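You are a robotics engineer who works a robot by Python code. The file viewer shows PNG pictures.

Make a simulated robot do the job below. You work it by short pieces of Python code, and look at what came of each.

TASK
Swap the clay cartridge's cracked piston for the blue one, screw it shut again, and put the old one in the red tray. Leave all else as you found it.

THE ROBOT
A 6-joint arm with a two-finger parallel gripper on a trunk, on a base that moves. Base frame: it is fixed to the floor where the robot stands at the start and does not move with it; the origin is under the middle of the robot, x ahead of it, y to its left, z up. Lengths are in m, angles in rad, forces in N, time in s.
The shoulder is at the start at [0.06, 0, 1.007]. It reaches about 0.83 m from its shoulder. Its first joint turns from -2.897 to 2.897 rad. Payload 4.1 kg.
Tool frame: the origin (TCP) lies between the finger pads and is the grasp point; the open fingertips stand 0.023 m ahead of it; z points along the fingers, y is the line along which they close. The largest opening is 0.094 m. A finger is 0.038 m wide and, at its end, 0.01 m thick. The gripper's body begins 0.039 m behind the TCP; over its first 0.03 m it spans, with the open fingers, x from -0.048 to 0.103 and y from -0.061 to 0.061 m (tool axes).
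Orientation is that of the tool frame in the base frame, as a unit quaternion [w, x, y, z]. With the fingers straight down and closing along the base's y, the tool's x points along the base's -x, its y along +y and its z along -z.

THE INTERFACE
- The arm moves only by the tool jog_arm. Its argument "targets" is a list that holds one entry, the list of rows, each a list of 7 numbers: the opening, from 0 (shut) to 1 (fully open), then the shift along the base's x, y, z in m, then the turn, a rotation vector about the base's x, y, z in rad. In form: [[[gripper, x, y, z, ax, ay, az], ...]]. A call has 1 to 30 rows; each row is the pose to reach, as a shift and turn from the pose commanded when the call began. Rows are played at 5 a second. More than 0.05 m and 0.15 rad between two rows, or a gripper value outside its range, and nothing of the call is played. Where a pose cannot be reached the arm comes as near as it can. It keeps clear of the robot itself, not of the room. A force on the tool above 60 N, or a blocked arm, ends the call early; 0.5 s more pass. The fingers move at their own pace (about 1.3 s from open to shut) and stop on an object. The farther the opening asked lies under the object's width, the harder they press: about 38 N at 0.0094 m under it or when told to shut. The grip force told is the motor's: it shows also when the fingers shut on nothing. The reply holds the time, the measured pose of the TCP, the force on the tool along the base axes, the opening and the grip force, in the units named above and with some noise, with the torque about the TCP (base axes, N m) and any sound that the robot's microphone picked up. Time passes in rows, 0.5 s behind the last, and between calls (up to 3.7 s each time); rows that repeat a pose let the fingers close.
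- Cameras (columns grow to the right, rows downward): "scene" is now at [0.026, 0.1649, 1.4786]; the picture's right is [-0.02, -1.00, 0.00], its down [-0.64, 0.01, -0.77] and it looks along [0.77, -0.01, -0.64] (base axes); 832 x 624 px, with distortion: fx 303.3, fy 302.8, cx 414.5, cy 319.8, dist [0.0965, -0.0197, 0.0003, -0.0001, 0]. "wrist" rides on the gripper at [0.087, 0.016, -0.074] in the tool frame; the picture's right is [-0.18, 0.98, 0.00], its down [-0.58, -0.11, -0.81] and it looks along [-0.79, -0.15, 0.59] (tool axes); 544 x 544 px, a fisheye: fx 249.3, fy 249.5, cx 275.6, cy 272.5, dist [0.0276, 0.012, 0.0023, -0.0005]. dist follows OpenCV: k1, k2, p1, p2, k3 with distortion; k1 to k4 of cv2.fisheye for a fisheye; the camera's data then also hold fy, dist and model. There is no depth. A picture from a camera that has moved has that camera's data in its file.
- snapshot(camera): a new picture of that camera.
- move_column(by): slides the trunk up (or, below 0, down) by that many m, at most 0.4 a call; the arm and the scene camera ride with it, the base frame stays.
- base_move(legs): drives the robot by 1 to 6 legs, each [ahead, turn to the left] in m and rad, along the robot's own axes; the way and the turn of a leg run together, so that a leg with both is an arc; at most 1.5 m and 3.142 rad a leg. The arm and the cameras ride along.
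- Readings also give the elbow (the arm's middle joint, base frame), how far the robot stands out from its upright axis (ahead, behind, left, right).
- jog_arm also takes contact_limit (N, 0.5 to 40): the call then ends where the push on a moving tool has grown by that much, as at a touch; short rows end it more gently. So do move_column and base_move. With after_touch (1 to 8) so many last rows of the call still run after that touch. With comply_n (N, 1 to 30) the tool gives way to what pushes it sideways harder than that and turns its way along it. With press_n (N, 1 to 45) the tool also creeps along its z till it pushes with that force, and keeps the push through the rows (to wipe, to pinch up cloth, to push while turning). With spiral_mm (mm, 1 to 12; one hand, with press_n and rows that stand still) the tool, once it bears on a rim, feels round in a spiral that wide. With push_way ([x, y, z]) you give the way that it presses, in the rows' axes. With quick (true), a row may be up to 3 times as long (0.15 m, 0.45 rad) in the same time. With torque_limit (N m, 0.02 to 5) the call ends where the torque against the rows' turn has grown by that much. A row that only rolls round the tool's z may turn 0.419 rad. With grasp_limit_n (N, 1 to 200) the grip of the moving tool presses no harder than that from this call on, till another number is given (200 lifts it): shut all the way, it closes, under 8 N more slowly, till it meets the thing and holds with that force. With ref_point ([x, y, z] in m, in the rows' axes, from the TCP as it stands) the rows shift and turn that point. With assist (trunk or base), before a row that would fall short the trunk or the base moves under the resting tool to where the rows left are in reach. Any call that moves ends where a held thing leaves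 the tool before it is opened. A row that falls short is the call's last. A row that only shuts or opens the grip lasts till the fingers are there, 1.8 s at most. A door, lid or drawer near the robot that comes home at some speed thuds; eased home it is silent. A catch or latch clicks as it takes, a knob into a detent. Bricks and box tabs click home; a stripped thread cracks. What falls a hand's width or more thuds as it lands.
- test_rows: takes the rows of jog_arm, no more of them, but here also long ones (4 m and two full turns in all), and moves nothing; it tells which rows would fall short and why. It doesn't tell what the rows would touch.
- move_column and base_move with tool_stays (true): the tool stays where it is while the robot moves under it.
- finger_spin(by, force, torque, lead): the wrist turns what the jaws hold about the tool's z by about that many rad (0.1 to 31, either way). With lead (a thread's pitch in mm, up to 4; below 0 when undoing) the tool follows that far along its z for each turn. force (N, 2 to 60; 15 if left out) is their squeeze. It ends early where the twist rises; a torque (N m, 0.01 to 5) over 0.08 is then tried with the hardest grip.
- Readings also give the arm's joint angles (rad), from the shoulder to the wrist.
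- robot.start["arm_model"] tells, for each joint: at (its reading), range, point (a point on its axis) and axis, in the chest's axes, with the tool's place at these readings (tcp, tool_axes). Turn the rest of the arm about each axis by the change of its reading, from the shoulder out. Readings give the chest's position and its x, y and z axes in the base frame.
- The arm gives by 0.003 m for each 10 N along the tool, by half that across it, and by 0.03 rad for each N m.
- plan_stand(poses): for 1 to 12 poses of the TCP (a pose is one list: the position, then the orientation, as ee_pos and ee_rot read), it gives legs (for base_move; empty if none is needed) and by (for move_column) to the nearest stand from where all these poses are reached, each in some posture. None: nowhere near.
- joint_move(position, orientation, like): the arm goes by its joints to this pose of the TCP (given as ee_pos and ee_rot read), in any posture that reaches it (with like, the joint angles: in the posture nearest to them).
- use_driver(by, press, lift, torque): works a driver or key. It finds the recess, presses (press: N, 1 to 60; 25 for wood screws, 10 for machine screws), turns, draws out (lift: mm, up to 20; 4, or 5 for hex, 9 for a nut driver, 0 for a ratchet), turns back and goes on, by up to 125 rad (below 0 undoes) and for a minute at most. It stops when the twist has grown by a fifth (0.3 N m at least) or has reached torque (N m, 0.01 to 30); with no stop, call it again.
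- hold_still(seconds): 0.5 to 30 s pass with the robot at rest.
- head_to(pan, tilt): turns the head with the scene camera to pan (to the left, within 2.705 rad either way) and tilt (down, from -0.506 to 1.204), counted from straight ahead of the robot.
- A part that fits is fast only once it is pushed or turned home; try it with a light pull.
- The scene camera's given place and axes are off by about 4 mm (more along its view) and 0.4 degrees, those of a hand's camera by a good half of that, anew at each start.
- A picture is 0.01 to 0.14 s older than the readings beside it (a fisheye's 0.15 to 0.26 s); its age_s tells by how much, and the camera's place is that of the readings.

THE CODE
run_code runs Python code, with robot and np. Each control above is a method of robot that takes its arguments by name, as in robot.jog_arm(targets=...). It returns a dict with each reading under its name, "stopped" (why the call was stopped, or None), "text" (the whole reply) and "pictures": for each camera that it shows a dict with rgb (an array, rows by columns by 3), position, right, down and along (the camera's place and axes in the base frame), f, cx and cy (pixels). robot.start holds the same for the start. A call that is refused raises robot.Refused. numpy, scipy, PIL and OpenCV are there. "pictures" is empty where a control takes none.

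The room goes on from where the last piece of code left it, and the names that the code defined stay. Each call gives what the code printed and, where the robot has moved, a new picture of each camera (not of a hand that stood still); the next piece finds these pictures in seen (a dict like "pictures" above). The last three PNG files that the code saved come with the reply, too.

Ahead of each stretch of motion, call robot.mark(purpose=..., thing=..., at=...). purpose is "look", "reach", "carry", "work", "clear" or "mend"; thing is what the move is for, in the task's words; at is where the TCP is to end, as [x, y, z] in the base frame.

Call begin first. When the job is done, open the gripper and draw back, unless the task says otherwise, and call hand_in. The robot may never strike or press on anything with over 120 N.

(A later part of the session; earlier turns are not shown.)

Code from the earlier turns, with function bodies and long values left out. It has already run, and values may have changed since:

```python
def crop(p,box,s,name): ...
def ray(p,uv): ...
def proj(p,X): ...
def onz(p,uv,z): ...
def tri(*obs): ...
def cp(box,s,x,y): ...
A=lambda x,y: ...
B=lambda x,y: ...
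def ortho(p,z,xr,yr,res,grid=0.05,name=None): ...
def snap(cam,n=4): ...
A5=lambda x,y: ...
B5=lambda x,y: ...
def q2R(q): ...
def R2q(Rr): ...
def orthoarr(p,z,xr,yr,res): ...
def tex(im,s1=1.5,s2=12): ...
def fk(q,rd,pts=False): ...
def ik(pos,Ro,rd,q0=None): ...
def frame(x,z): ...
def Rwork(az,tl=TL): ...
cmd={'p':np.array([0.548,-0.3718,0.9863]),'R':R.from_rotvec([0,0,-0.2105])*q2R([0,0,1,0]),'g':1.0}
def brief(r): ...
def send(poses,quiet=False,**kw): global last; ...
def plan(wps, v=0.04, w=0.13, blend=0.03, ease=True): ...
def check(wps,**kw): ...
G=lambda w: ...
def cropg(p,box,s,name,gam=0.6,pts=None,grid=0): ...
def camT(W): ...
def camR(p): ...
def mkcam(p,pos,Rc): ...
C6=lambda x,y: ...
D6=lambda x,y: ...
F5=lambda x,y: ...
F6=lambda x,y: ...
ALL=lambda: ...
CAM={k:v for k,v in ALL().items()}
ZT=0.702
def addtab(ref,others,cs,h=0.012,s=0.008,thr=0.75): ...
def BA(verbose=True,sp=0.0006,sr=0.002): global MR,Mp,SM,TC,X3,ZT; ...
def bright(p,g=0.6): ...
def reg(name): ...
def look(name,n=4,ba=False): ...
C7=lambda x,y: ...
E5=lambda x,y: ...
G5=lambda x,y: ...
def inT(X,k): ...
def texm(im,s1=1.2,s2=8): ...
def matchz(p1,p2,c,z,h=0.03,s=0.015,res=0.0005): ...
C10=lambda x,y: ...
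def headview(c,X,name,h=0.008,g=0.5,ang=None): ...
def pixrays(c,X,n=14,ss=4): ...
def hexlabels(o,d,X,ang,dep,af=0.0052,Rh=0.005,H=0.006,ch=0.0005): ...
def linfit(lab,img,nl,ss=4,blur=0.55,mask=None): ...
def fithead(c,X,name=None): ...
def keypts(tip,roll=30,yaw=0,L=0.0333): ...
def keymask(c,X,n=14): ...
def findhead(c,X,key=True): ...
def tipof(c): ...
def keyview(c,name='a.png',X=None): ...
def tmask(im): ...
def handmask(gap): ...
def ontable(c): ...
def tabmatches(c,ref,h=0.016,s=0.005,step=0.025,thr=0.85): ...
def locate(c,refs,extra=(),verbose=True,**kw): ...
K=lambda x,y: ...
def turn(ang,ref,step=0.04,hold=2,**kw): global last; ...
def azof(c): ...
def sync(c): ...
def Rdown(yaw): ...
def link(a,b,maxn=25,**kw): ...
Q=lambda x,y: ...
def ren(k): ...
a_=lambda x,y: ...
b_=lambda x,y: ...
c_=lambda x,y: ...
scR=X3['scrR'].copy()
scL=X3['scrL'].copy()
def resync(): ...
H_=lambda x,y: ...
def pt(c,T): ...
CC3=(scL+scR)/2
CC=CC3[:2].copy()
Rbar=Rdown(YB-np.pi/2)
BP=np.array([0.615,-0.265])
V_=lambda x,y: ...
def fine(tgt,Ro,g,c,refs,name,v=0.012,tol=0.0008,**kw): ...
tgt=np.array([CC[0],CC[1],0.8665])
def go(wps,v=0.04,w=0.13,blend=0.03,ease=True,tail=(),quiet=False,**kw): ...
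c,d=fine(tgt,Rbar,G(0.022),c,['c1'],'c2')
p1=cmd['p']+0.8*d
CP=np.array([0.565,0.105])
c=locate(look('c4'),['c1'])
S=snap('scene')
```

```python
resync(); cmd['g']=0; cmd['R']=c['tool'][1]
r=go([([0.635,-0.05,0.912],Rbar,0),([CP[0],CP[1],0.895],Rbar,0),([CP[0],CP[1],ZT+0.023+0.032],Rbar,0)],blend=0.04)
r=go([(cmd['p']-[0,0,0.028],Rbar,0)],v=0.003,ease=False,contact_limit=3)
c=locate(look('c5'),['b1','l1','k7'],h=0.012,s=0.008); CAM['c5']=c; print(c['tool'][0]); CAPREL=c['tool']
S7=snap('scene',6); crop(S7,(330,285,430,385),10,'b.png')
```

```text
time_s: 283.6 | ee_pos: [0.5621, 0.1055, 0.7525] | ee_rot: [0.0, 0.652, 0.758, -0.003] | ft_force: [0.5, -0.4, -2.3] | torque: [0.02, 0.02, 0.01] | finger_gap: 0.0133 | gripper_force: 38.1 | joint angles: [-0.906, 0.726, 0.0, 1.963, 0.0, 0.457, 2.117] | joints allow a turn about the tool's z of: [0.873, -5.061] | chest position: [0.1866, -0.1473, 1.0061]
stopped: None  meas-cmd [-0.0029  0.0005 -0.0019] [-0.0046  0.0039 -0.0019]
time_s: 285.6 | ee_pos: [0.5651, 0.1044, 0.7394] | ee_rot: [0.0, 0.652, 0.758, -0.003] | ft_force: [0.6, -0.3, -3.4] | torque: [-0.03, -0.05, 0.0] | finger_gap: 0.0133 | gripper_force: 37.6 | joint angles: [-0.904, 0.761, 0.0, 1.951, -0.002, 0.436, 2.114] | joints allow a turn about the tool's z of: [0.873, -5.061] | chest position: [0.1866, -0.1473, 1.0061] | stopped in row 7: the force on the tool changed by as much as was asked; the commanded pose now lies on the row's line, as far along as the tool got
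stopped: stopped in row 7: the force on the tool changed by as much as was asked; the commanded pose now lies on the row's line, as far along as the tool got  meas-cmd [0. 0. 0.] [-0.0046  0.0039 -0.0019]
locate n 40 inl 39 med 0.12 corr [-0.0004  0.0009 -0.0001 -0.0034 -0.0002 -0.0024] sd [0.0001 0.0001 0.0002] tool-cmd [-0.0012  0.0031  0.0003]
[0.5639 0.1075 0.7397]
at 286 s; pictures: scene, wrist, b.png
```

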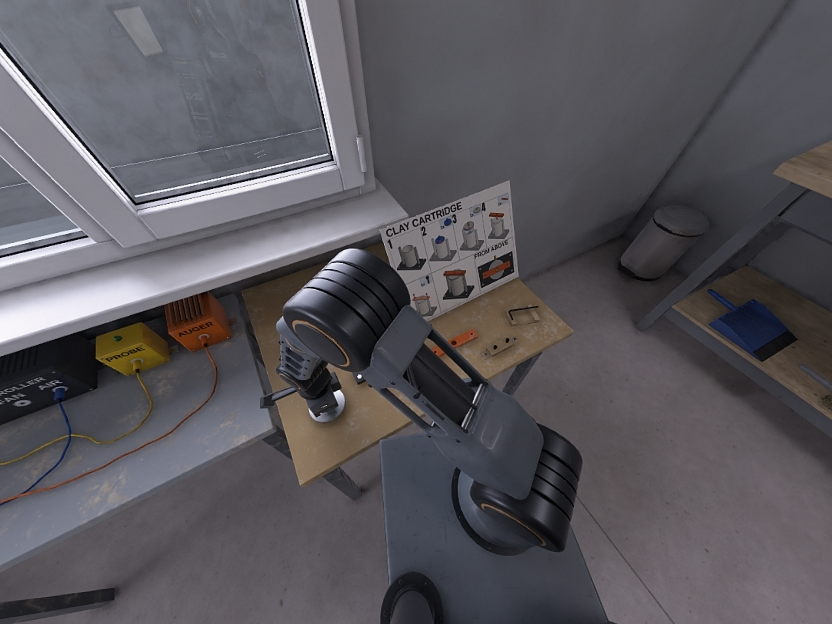

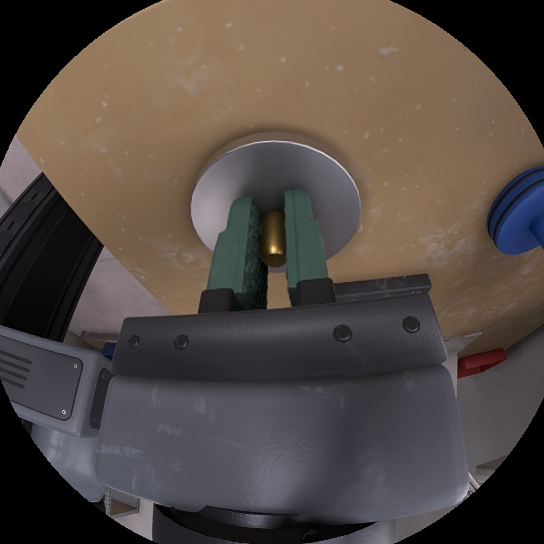

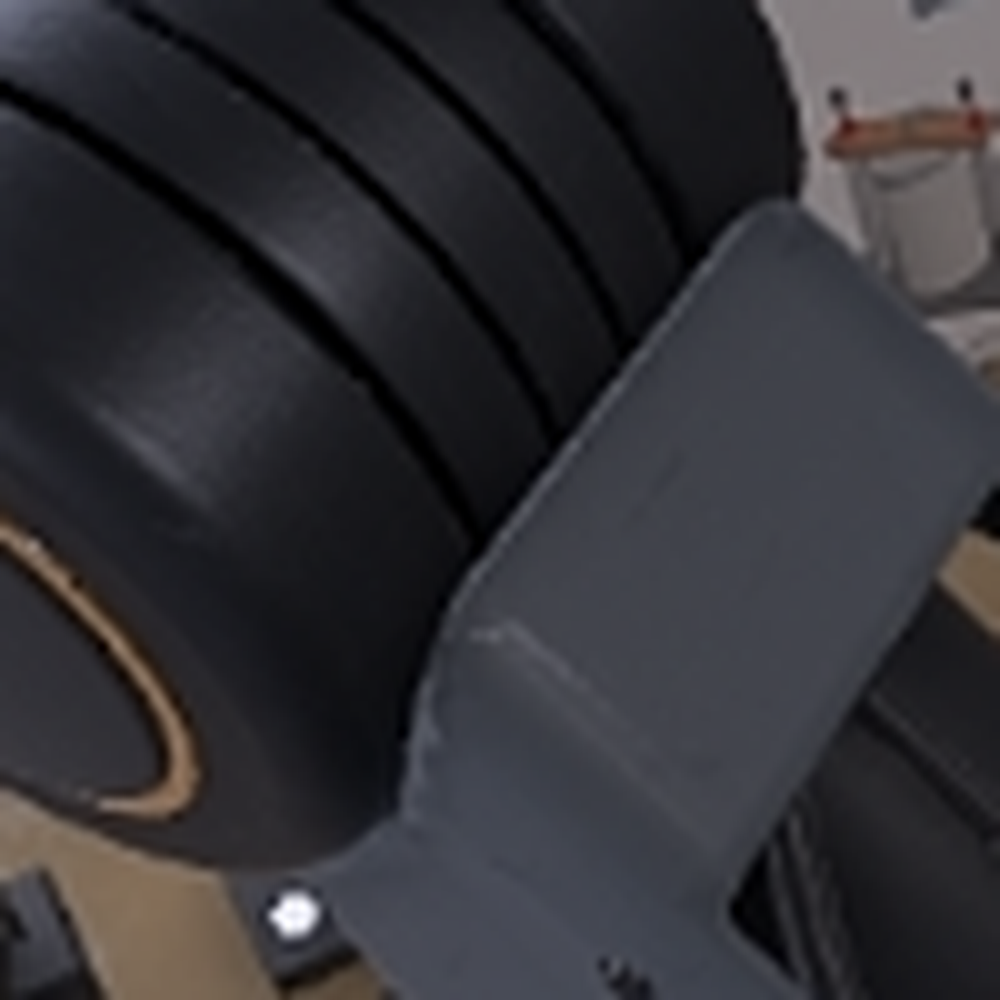

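```python
sync(c); p1=cmd['p']-[0,0,0.0004]
robot.mark(purpose="clear",thing="cartridge cap",at=[float(CP[0]),float(CP[1]),0.78])
r=send([(p1,cmd['R'],0),(p1,cmd['R'],G(0.026)),(p1+[0,0,0.01],cmd['R'],G(0.026)),(p1+[0,0,0.035],cmd['R'],G(0.026))],quiet=True)
c=locate(look('c6'),['c5','l1'],h=0.012,s=0.008); CAM['c6']=c; cropg(c,(170,60,380,320),4,'b.png')
robot.mark(purpose="reach",thing="cracked piston",at=[float(CC[0]),float(CC[1]),0.825])
r=go([([0.575,0.085,0.885],Rbar,None),([CC[0]-0.005,CC[1]+0.01,0.895],Rbar,None),([CC[0],CC[1],0.868],Rbar,None)],blend=0.04,tail=[G(0.026)])
c=locate(look('p1'),['c1','b1'],s=0.008); CAM['p1']=c; print(c['tool'][0]-CC3,(c['tool'][1]*Rbar.inv()).as_rotvec())
def circ(C,r_,z,n=30): return [[C[0]+r_*np.cos(a),C[1]+r_*np.sin(a),z] for a in np.linspace(0,2*np.pi,n,endpoint=False)]
cropg(c,(170,60,380,320),5,'a.png',pts=proj(c,circ(CC,0.035,0.83)+[[*CC,z] for z in(0.80,0.81,0.82)]))
```

```text
locate n 81 inl 73 med 0.11 corr [ 0.0001  0.0018 -0.0024 -0.0001 -0.     -0.0026] sd [0.0001 0.0001 0.    ] tool-cmd [ 0.0005 -0.001  -0.0015]
time_s: 289.7 | ee_pos: [0.6519, -0.0652, 0.8691] | ee_rot: [0.001, 0.649, 0.761, 0.001] | ft_force: [-0.3, 0.2, -0.3] | torque: [0.0, -0.02, -0.01] | finger_gap: 0.0265 | gripper_force: 0.1 | joint angles: [-0.44, 0.442, 0.0, 1.976, 0.0, 0.721, 1.641] | joints allow a turn about the tool's z of: [1.222, -4.538] | chest position: [0.1863, -0.1474, 1.0061]
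stopped: None  meas-cmd [-0.0023 -0.0025  0.0011] [ 0.0002 -0.0028  0.0065]
locate n 142 inl 137 med 0.04 corr [ 0.0005 -0.0003 -0.0004 -0.0005  0.0015  0.0005] sd [0.0001 0.0001 0.    ] tool-cmd [-0.002  -0.0007  0.0002]
[-0.002  -0.0007  0.0108] [ 0.0006 -0.0013  0.0095]
at 290 s; pictures: scene, wrist, b.png, a.png
```

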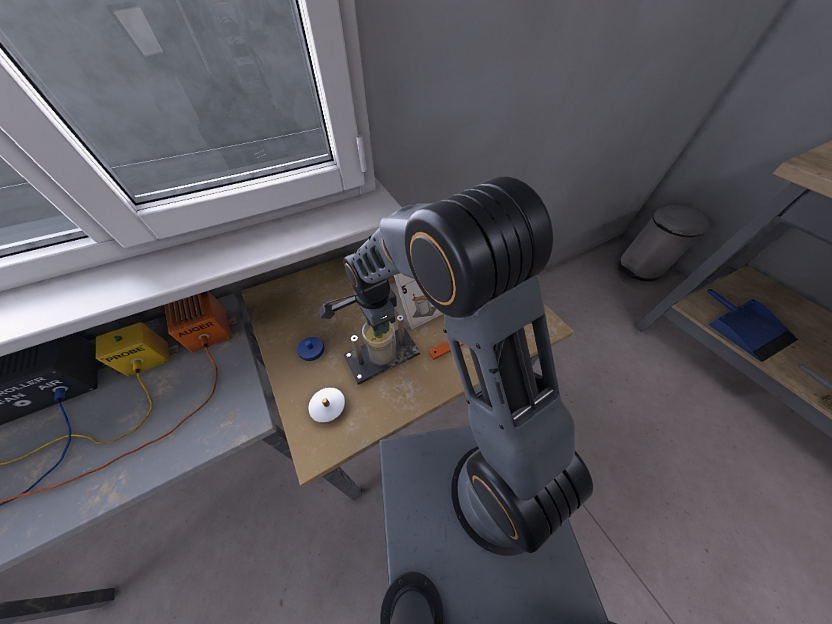

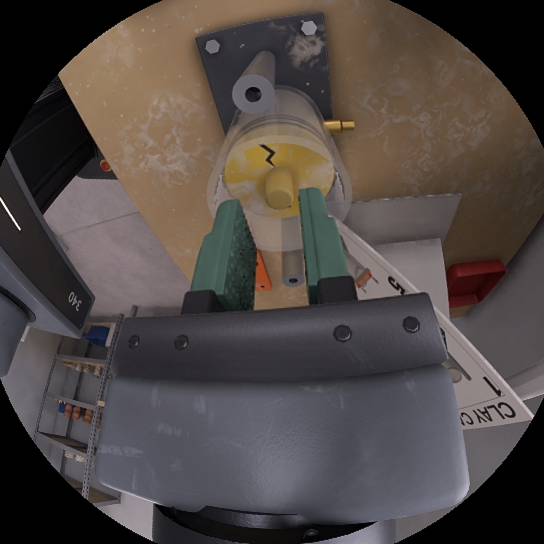

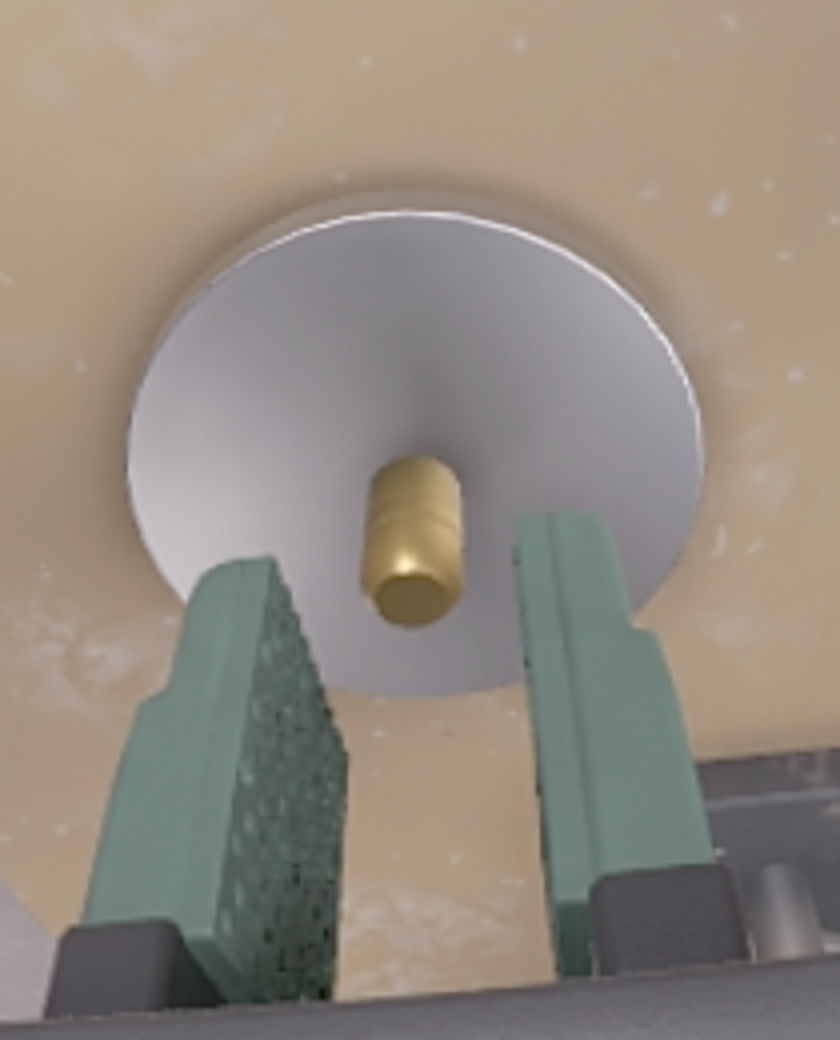

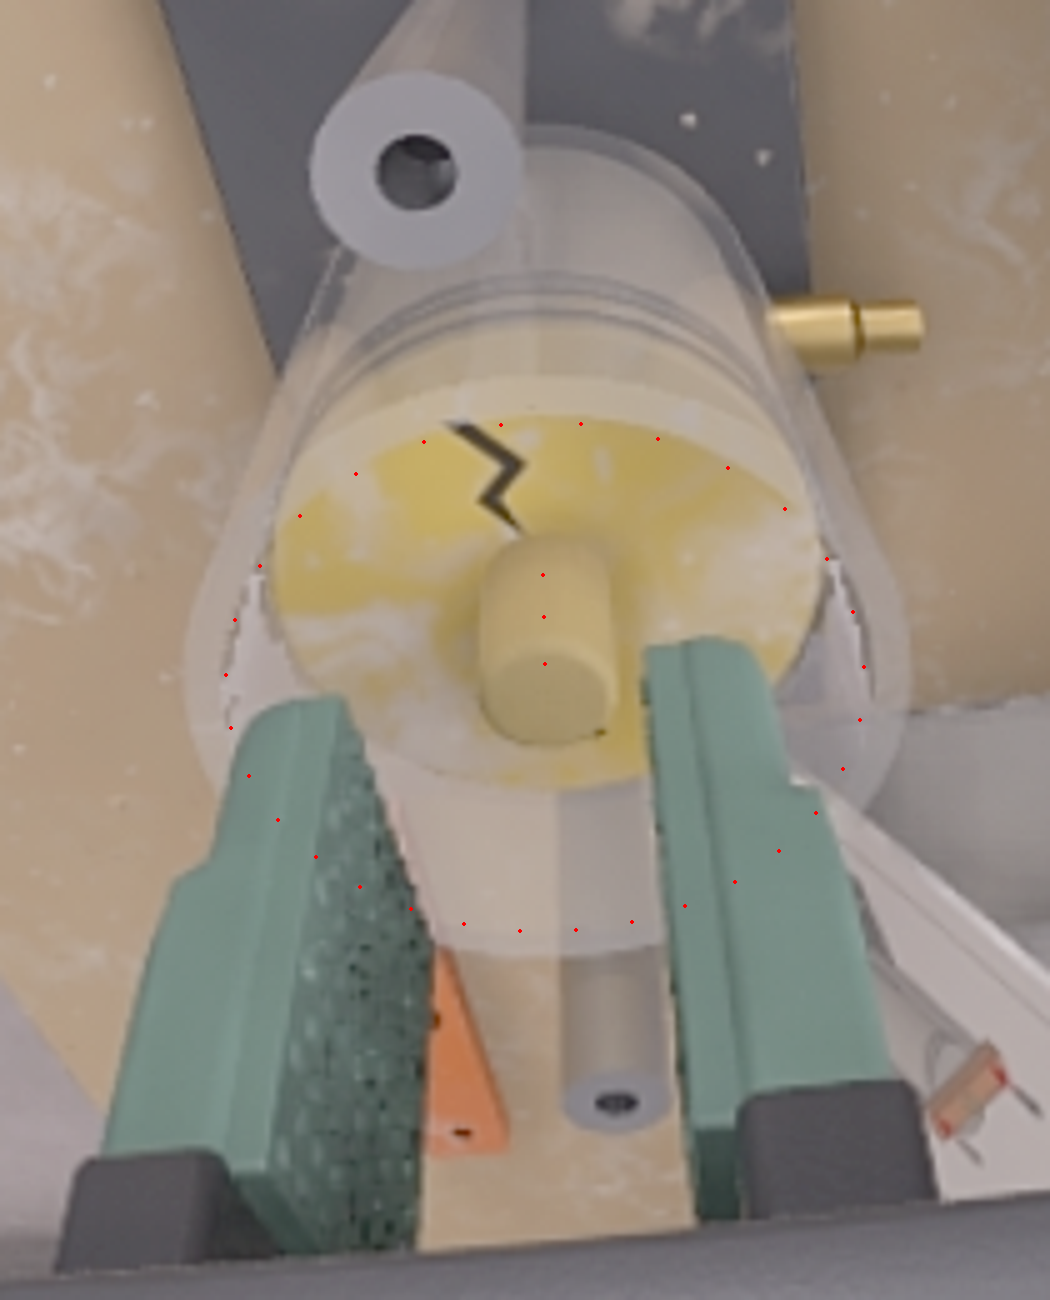

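```python
def zonaxis(c,uv,C):
    d=ray(c,uv); t=((np.array(C[:2])-c['position'][:2])@d[:2])/(d[:2]@d[:2]); return c['position']+t*d
print('knob top',zonaxis(c,V_(547,698),CC))
print('posts',tri((c,V_(416,172)),(CAM['c1'],V_(381,151)),(CAM['c4'],V_(414,111))),onz(c,V_(416,172),0.839),onz(c,V_(616,1102),0.839))
tgt=np.array([CC[0],CC[1],0.831])
sync(c); go([([CC[0],CC[1],0.856],Rbar,G(0.022)),(tgt,Rbar,G(0.022))],v=0.012,tail=[G(0.022)])
c=locate(look('p2'),['p1']); d=tgt-c['tool'][0]; print(d,(c['tool'][1]*Rbar.inv()).as_rotvec()); CAM['p2']=c
p1=cmd['p']+0.7*d
r=send([(p1,Rbar,G(0.022)),(p1,Rbar,0)])
c=locate(look('p3'),['p1']); CAM['p3']=c; OLDTOOL=c['tool']; print(c['tool'][0]-[*CC,0],(c['tool'][1]*Rbar.inv()).as_rotvec())
OP=np.array([0.80,0.01])
robot.mark(purpose="carry",thing="cracked piston out of the cartridge",at=[float(OP[0]),float(OP[1]),0.745])
r=go([(cmd['p']+[0,0,0.066],Rbar,0)],v=0.005,ease=False,contact_limit=25)
c=locate(look('p4'),['p1']); CAM['p4']=c
cropg(c,(170,60,380,320),5,'a.png'); cropg(CAM['p3'],(170,60,380,320),5,'b.png')
```

```text
knob top [ 0.6544 -0.0627  0.8265]
posts (array([ 0.645 , -0.002 ,  0.8372]), [array([-0.1 ,  0.05]), array([ 0.01, -0.05]), array([0.07, 0.  ])]) [ 0.6452 -0.0016  0.839 ] [ 0.6636 -0.1237  0.839 ]
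time_s: 291.4 | ee_pos: [0.657, -0.0654, 0.8315] | ee_rot: [0.001, 0.651, 0.759, 0.001] | ft_force: [-0.3, 0.3, 0.5] | torque: [0.02, 0.01, -0.02] | finger_gap: 0.0224 | gripper_force: 0.1 | joint angles: [-0.436, 0.534, 0.0, 1.969, -0.002, 0.635, 1.646] | joints allow a turn about the tool's z of: [1.222, -4.538] | chest position: [0.1865, -0.1474, 1.0061]
stopped: None  meas-cmd [ 0.0028 -0.0027  0.0005] [ 0.0002 -0.0028  0.0009]
locate n 60 inl 59 med 0.05 corr [-0.      0.0004  0.0007 -0.0006 -0.0015  0.0024] sd [0.0001 0.0001 0.    ] tool-cmd [ 0.0013 -0.0013  0.0003]
[-0.0013  0.0013 -0.0003] [-0.0003 -0.0028  0.0009]
time_s: 292.3 | ee_pos: [0.6543, -0.0643, 0.8306] | ee_rot: [0.001, 0.651, 0.759, 0.001] | ft_force: [0.0, 0.0, -0.3] | torque: [0.04, -0.03, 0.0] | finger_gap: 0.0145 | gripper_force: 37.7 | joint angles: [-0.438, 0.532, 0.0, 1.972, -0.002, 0.634, 1.648] | joints allow a turn about the tool's z of: [1.222, -4.538] | chest position: [0.1865, -0.1474, 1.0061]
stopped: None  meas-cmd [ 0.001  -0.0025 -0.0002] [ 0.0002 -0.0028  0.0009]
locate n 62 inl 61 med 0.05 corr [-0.0004  0.0008 -0.0011 -0.0008 -0.0023  0.0026] sd [0.0001 0.0001 0.    ] tool-cmd [ 0.0013 -0.0017 -0.    ]
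[ 0.0004 -0.0007  0.8308] [-0.0004 -0.0033  0.0012]
time_s: 295.5 | ee_pos: [0.655, -0.0627, 0.8965] | ee_rot: [0.002, 0.651, 0.759, 0.001] | ft_force: [-0.7, 0.7, -0.6] | torque: [-0.01, 0.03, 0.02] | finger_gap: 0.0145 | gripper_force: 38.2 | joint angles: [-0.442, 0.393, 0.0, 1.948, -0.002, 0.798, 1.651] | joints allow a turn about the tool's z of: [1.222, -4.538] | chest position: [0.1865, -0.1474, 1.0061]
stopped: None  meas-cmd [ 0.0017 -0.0009 -0.0003] [-0.0011 -0.0043  0.0009]
locate n 71 inl 71 med 0.04 corr [ 0.0011 -0.0001 -0.0017  0.0003 -0.001   0.0021] sd [0.0001 0.0002 0.    ] tool-cmd [ 0.002  -0.0003 -0.0032]
at 296 s; pictures: scene, wrist, a.png, b.png
```

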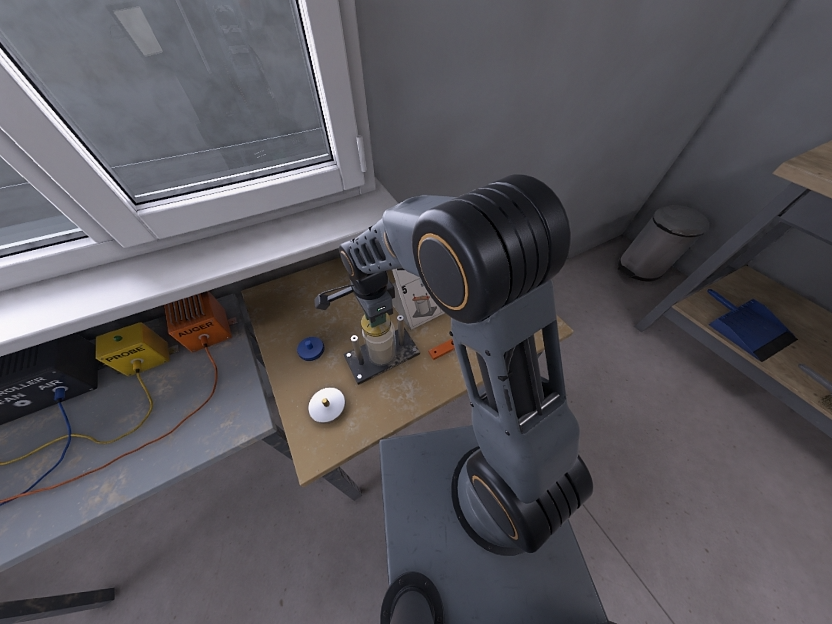

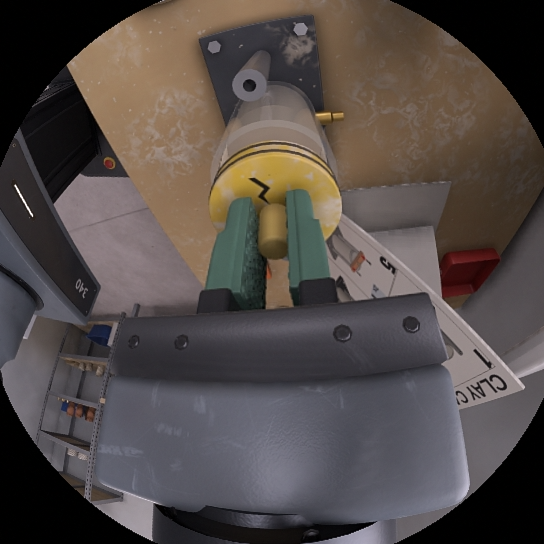

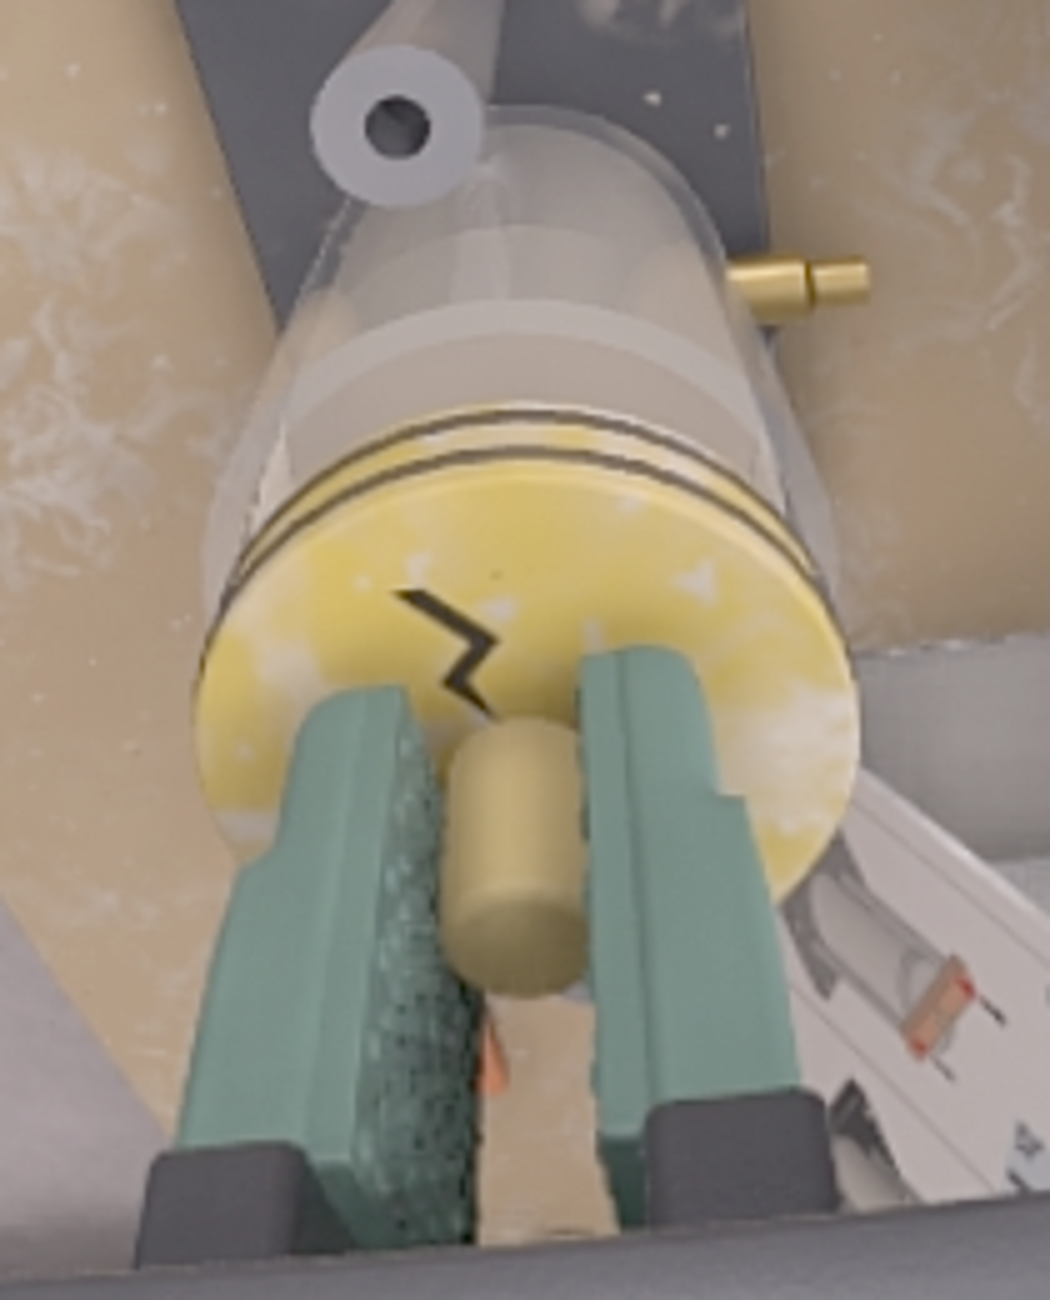

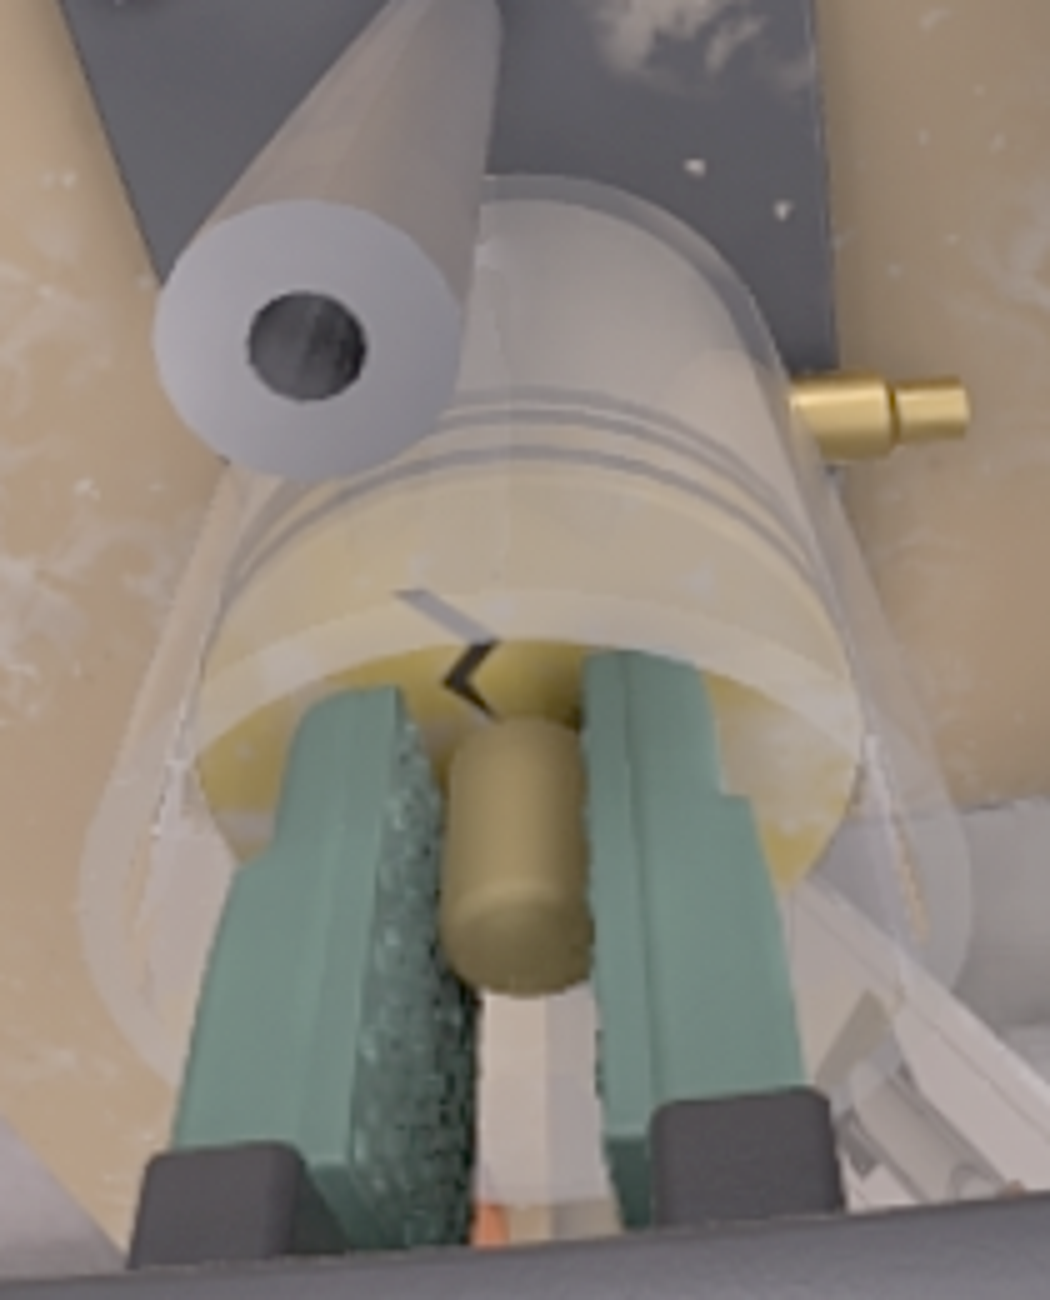

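```python
resync(); cmd['g']=0; cmd['R']=c['tool'][1]
r=go([([0.69,-0.055,0.905],Rbar,0),([OP[0],OP[1],0.89],Rbar,0),([OP[0],OP[1],ZT+0.046+0.008],Rbar,0)],blend=0.04)
r=go([(cmd['p']-[0,0,0.012],Rbar,0)],v=0.002,ease=False,contact_limit=3)
c=locate(look('p5'),['b1','l1','k7','p1'],h=0.012,s=0.008); CAM['p5']=c; print(c['tool'][0]); OLDREL=c['tool']
```

```text
time_s: 297.9 | ee_pos: [0.801, 0.0073, 0.7529] | ee_rot: [0.001, 0.651, 0.759, 0.001] | ft_force: [-0.5, -0.5, 0.2] | torque: [0.0, -0.01, -0.03] | finger_gap: 0.0145 | gripper_force: 38.2 | joint angles: [-0.504, 1.103, 0.0, 1.152, -0.002, 0.883, 1.714] | joints allow a turn about the tool's z of: [1.222, -4.712] | chest position: [0.1866, -0.1473, 1.0061]
stopped: None  meas-cmd [ 0.001  -0.0027 -0.0005] [ 0.0002 -0.0028  0.0009]
time_s: 299.7 | ee_pos: [0.8005, 0.0083, 0.7457] | ee_rot: [0.001, 0.651, 0.759, 0.001] | ft_force: [-0.5, -0.1, 1.0] | torque: [-0.01, -0.02, -0.04] | finger_gap: 0.0145 | gripper_force: 38.2 | joint angles: [-0.504, 1.117, 0.0, 1.148, -0.002, 0.873, 1.714] | joints allow a turn about the tool's z of: [1.222, -4.712] | chest position: [0.1865, -0.1474, 1.0061] | stopped in row 7: the force on the tool changed by as much as was asked; the commanded pose now lies on the row's line, as far along as the tool got
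stopped: stopped in row 7: the force on the tool changed by as much as was asked; the commanded pose now lies on the row's line, as far along as the tool got  meas-cmd [0. 0. 0.] [ 0.0002 -0.0028  0.0009]
locate n 49 inl 32 med 0.16 corr [-0.0001  0.0017 -0.0006 -0.0032  0.0015 -0.0015] sd [0.0001 0.0001 0.    ] tool-cmd [-0.0005  0.0025 -0.0001]
[0.8    0.0108 0.7456]
at 300 s; pictures: scene, wrist
```

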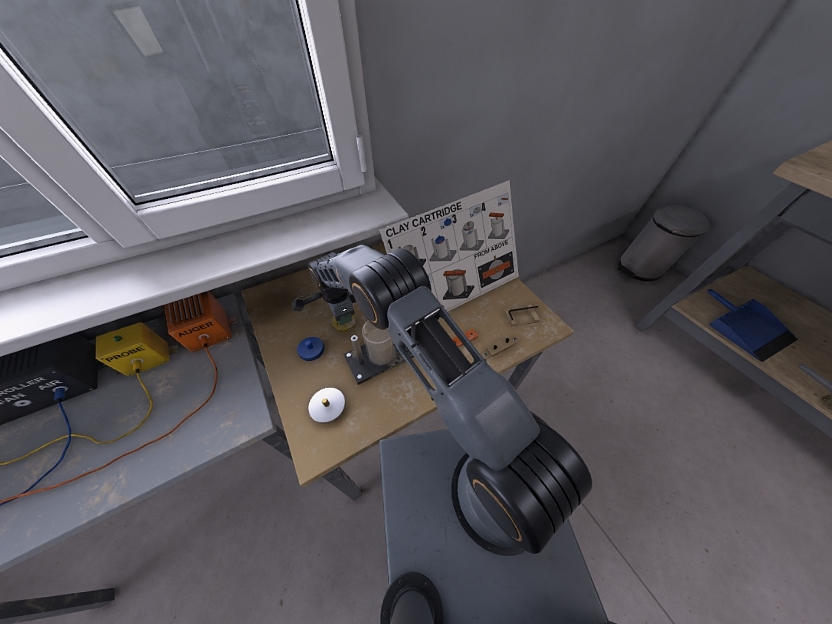

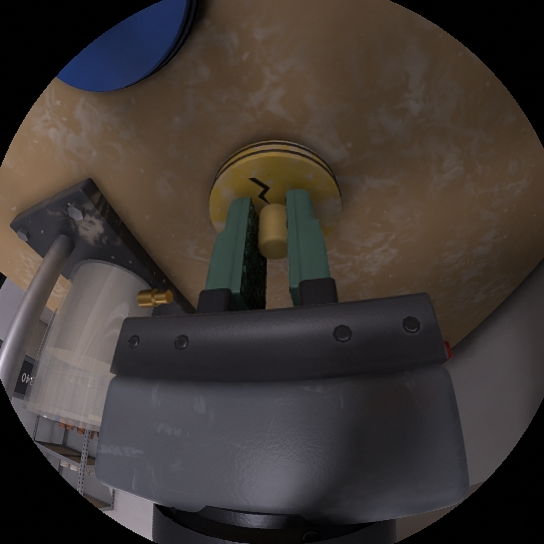

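```python
sync(c); p1=cmd['p'].copy(); KB=X3['knob'].copy()
robot.mark(purpose="clear",thing="cracked piston",at=list(map(float,p1+[0,0,0.04])))
r=send([(p1,cmd['R'],G(0.028))],quiet=True)
robot.mark(purpose="reach",thing="blue piston",at=[float(KB[0]),float(KB[1]),0.7456])
r=go([(p1+[0,0,0.055],Rbar,None),([KB[0],KB[1],0.80],Rbar,None),([KB[0],KB[1],0.768],Rbar,None)],v=0.03,blend=0.025,tail=[G(0.028)])
c=locate(look('n1'),['p5','b1','k7','l1'],h=0.012,s=0.008); CAM['n1']=c; print(c['tool'][0]-KB,(c['tool'][1]*Rbar.inv()).as_rotvec())
cropg(c,(170,60,380,320),5,'a.png',pts=proj(c,circ(KB,0.035,KB[2]-0.024)+[KB]))
```

```text
time_s: 302.7 | ee_pos: [0.7405, 0.1158, 0.7666] | ee_rot: [-0.004, 0.652, 0.758, 0.002] | ft_force: [0.3, -0.2, -0.1] | torque: [0.01, 0.01, -0.01] | finger_gap: 0.0277 | gripper_force: 0.0 | joint angles: [-0.716, 1.03, 0.0, 1.251, 0.01, 0.859, 1.918] | joints allow a turn about the tool's z of: [1.047, -4.887] | chest position: [0.1866, -0.1474, 1.0061]
stopped: None  meas-cmd [ 0.0002 -0.0034 -0.0014] [ 0.0082  0.0035 -0.0019]
locate n 89 inl 69 med 0.19 corr [-0.0001  0.0012  0.0029 -0.0071  0.0018  0.0012] sd [0.0001 0.0001 0.0001] tool-cmd [ 0.0001 -0.0009  0.0021]
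[ 0.0001 -0.0009  0.0292] [ 0.0005  0.0061 -0.002 ]
at 303 s; pictures: scene, wrist, a.png
```

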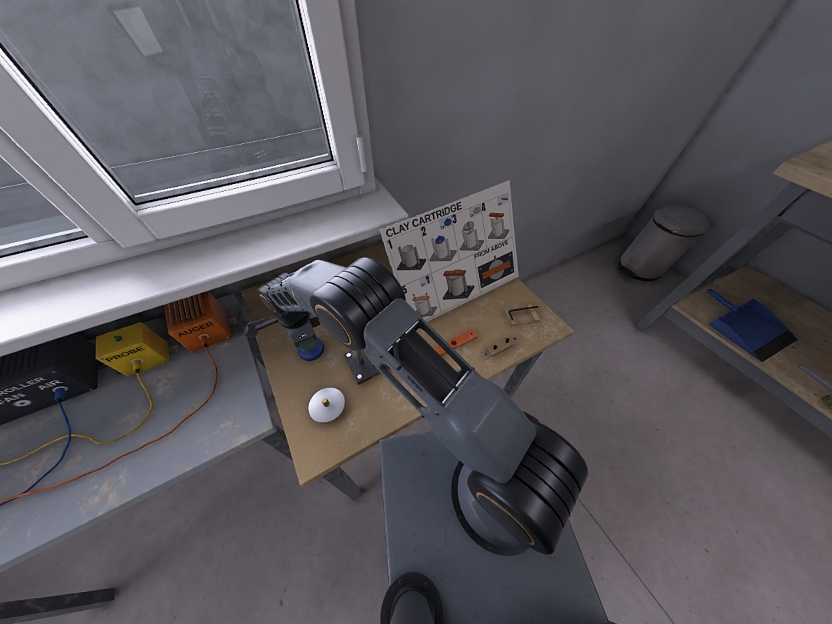

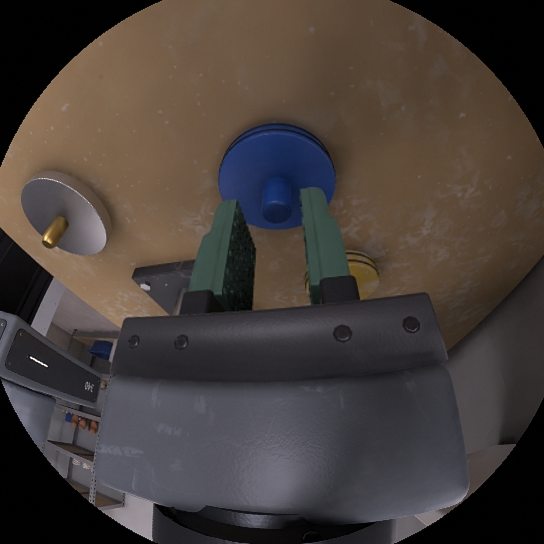

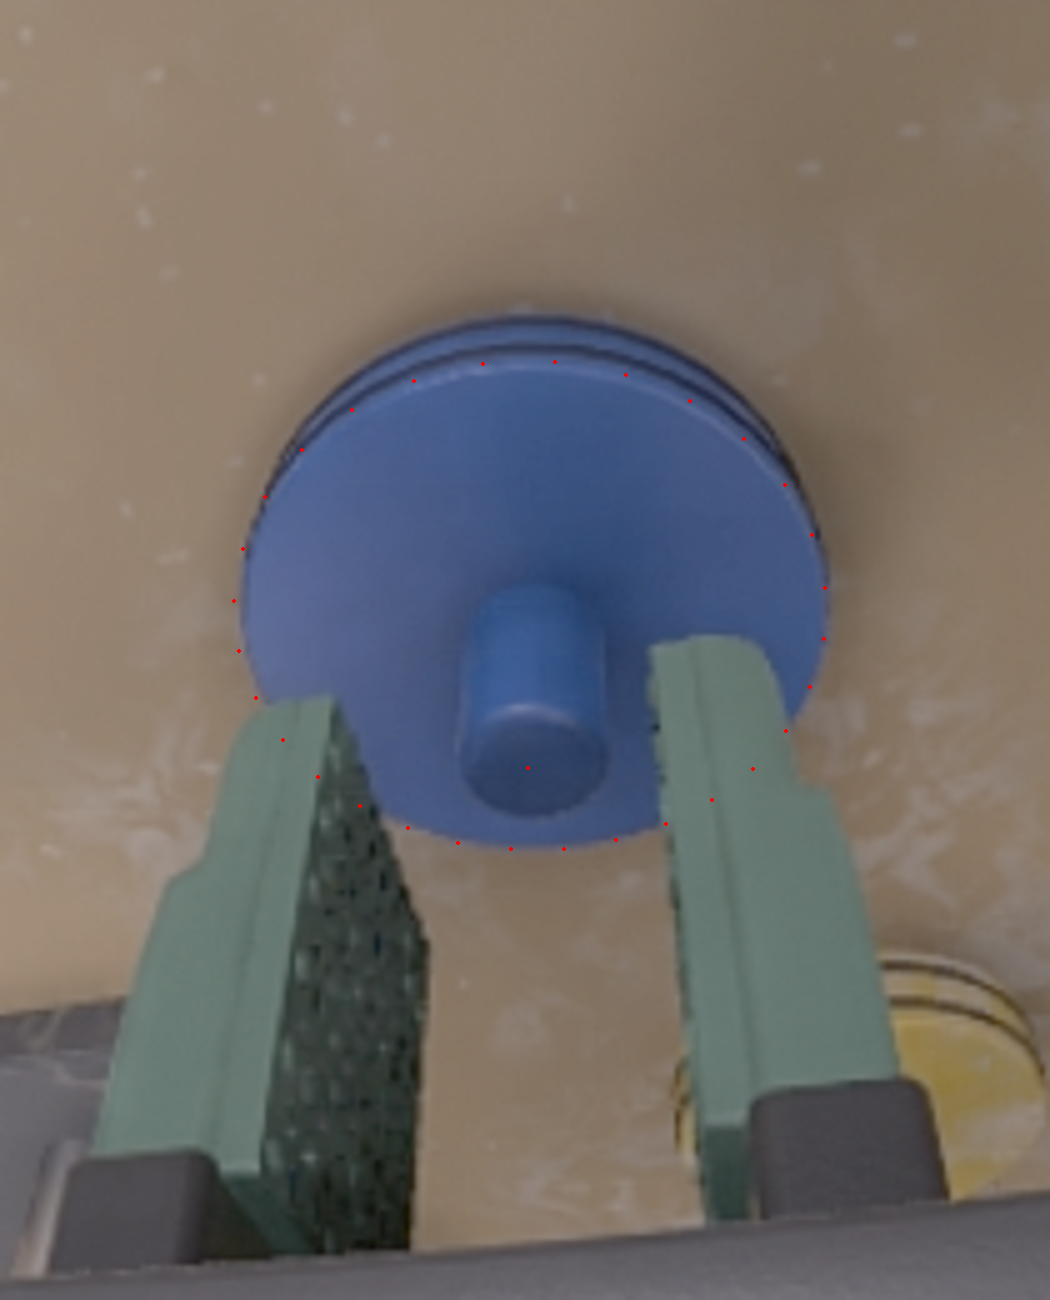

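```python
KB=KB+[0.0005,0.0003,0]; tgt=np.array([KB[0],KB[1],0.7458])
sync(c); go([(tgt,Rbar,G(0.022))],v=0.012,tail=[G(0.022)],quiet=True)
c=locate(look('n2'),['n1'],h=0.012); d=tgt-c['tool'][0]; print(d,(c['tool'][1]*Rbar.inv()).as_rotvec()); CAM['n2']=c
p1=cmd['p']+0.7*d
r=send([(p1,Rbar,G(0.022)),(p1,Rbar,0)])
c=locate(look('n3'),['n1'],h=0.012); CAM['n3']=c; print(inT([KB[0],KB[1],ZT],'n3'),inT([*CC,0.7846],'p3'),(c['tool'][1]*Rbar.inv()).as_rotvec())
Rn=c['tool'][1]; sync(c)
robot.mark(purpose="carry",thing="blue piston into the cartridge",at=[float(CC[0]),float(CC[1]),0.831])
r=go([([KB[0]-0.005,KB[1]-0.01,0.90],Rn,0),([CC[0]+0.01,CC[1]+0.005,0.908],Rn,0),([CC[0],CC[1],0.883],Rn,0)],blend=0.04,tail=[0,0])
c=locate(look('n4'),['p1','p4'],s=0.008); CAM['n4']=c; print(c['tool'][0]-[*CC,0],(c['tool'][1]*Rn.inv()).as_rotvec())
cropg(c,(170,60,380,320),5,'a.png',pts=proj(c,circ(CC,0.04,0.83)))
```

```text
locate n 67 inl 63 med 0.11 corr [-0.0008  0.0022  0.0018 -0.0008  0.      0.0002] sd [0. 0. 0.] tool-cmd [ 0.      0.0015 -0.0008]
[-0.     -0.0015  0.0008] [ 0.0039 -0.0006 -0.0027]
time_s: 304.6 | ee_pos: [0.7424, 0.1177, 0.7427] | ee_rot: [0.0, 0.652, 0.758, 0.003] | ft_force: [0.1, -0.3, 0.6] | torque: [-0.01, -0.01, 0.01] | finger_gap: 0.0146 | gripper_force: 37.5 | joint angles: [-0.719, 1.084, 0.0, 1.227, 0.005, 0.826, 1.925] | joints allow a turn about the tool's z of: [1.047, -4.887] | chest position: [0.1865, -0.1473, 1.0061]
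stopped: None  meas-cmd [ 0.0016 -0.0007 -0.0036] [ 0.0046 -0.0039 -0.0019]
locate n 72 inl 70 med 0.09 corr [ 0.0008  0.0012 -0.0006 -0.0003  0.002  -0.0008] sd [0. 0. 0.] tool-cmd [ 0.0001  0.0012 -0.0034]
[-0.0003 -0.0002  0.0435] [ 0.0008 -0.0004  0.0462] [ 0.0046 -0.0013 -0.003 ]
time_s: 307.3 | ee_pos: [0.6537, -0.0649, 0.884] | ee_rot: [0.0, 0.652, 0.758, 0.003] | ft_force: [0.2, 0.1, -0.9] | mean force: [-0.2, -0.05, -0.78] | torque: [-0.01, 0.02, 0.0] | finger_gap: 0.0146 | gripper_force: 37.9 | joint angles: [-0.433, 0.408, 0.0, 1.967, 0.007, 0.764, 1.639] | joints allow a turn about the tool's z of: [1.222, -4.538] | chest position: [0.1865, -0.1474, 1.0061]
stopped: None  meas-cmd [-0.0005 -0.0022  0.001 ] [-0.     -0.0027  0.0011]
locate n 132 inl 129 med 0.04 corr [-0.0005 -0.001   0.0002  0.      0.0006  0.0017] sd [0.0001 0.0001 0.    ] tool-cmd [-0.0017 -0.0021  0.0012]
[-0.0017 -0.0021  0.8842] [ 0.001  -0.0001  0.0022]
at 307 s; pictures: scene, wrist, a.png
```

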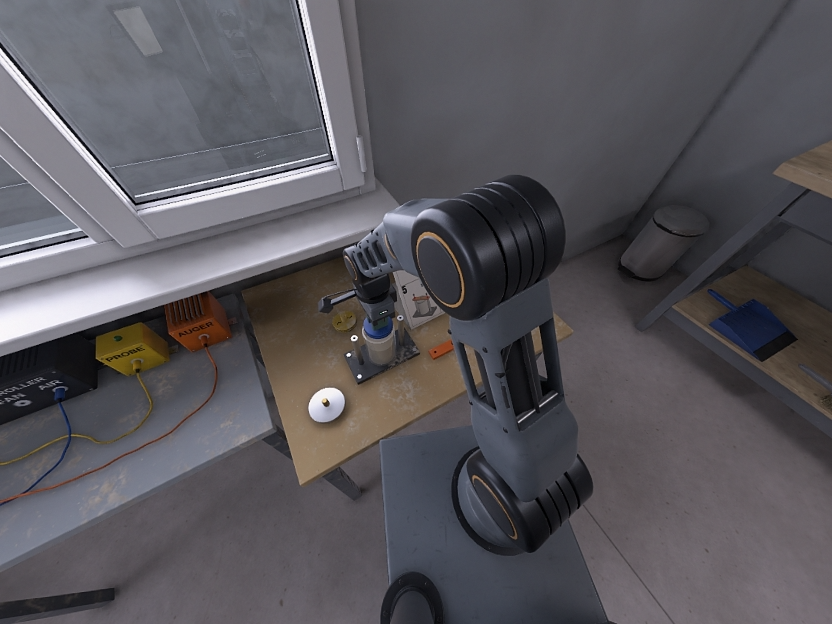

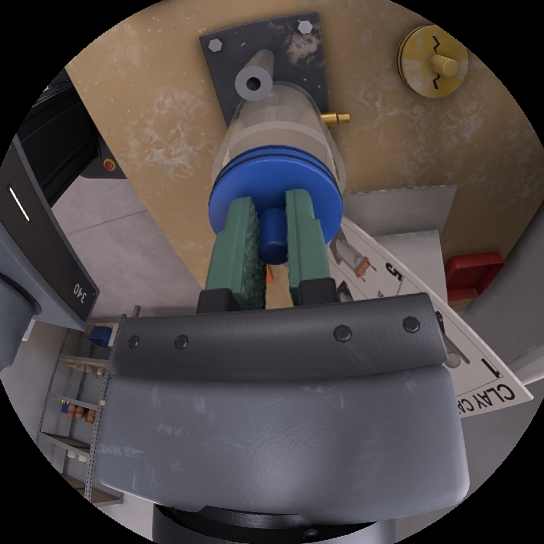

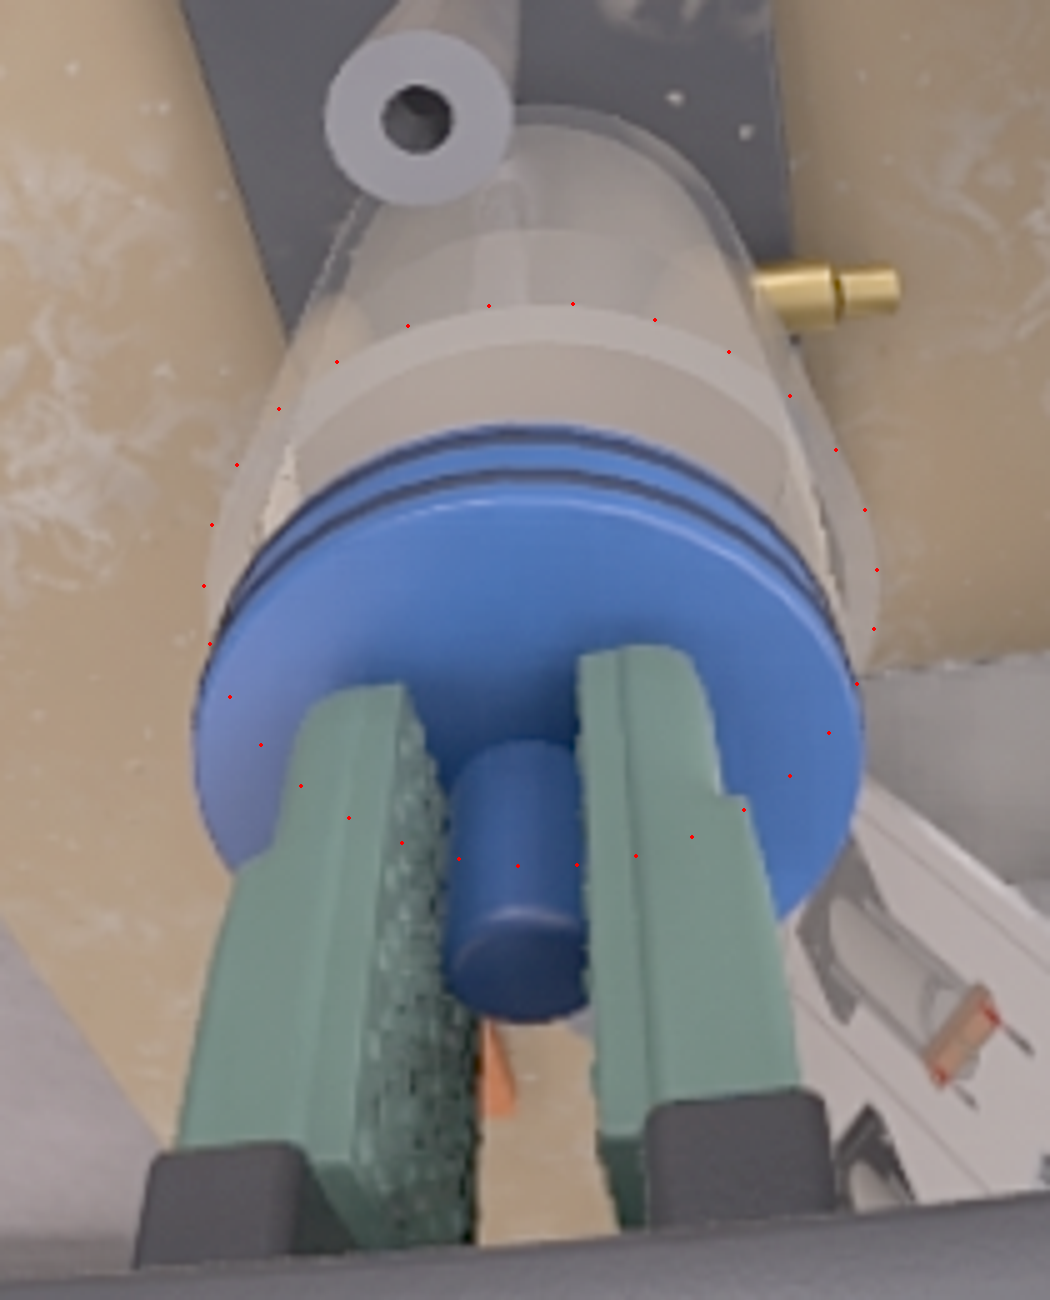

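```python
bT=np.array([-0.0001,-0.0002,0.0435]); AX=np.array([CC[0]+0.0002,CC[1],0.830])
d=AX-pt(c,bT)
r=go([(cmd['p']+d+[0,0,0.003],None,0)],v=0.006,tail=[0],quiet=True)
c=locate(look('n5'),['n4']); d=AX-pt(c,bT); print(d)
r=go([(cmd['p']+[d[0]*.8,d[1]*.8,-0.001],None,0),(cmd['p']+d*[.8,.8,1]-[0,0,0.049],None,0)],v=0.003,ease=False,blend=0,contact_limit=7)
c=locate(look('n6'),['n4','p3']); CAM['n6']=c; print(AX-pt(c,bT),pt(c,bT))
cropg(c,(170,60,380,320),5,'a.png',pts=proj(c,circ(CC,0.04,0.83)))
```

```text
locate n 67 inl 67 med 0.04 corr [-0.0009  0.0005  0.0002 -0.0003 -0.0006  0.0028] sd [0.0001 0.0001 0.    ] tool-cmd [-0.0005 -0.0014  0.0017]
[-0.0012 -0.0007 -0.0036]
time_s: 313.1 | ee_pos: [0.6554, -0.0629, 0.8291] | ee_rot: [0.0, 0.652, 0.758, 0.003] | ft_force: [0.1, 0.1, 0.9] | torque: [-0.02, -0.01, -0.03] | finger_gap: 0.0146 | gripper_force: 37.9 | joint angles: [-0.438, 0.539, 0.0, 1.972, 0.009, 0.628, 1.641] | joints allow a turn about the tool's z of: [1.222, -4.538] | chest position: [0.1865, -0.1474, 1.0061] | stopped in row 18: the force on the tool changed by as much as was asked; the commanded pose now lies on the row's line, as far along as the tool got
stopped: stopped in row 18: the force on the tool changed by as much as was asked; the commanded pose now lies on the row's line, as far along as the tool got  meas-cmd [0. 0. 0.] [-0.     -0.0027  0.0011]
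locate n 113 inl 111 med 0.05 corr [ 0.0008  0.0014 -0.001  -0.0005 -0.0004  0.0022] sd [0.0001 0.0001 0.    ] tool-cmd [-0.0009  0.0007 -0.001 ]
[-0.     -0.0007  0.0454] [ 0.6545 -0.0621  0.7846]
at 313 s; pictures: scene, wrist, a.png
```

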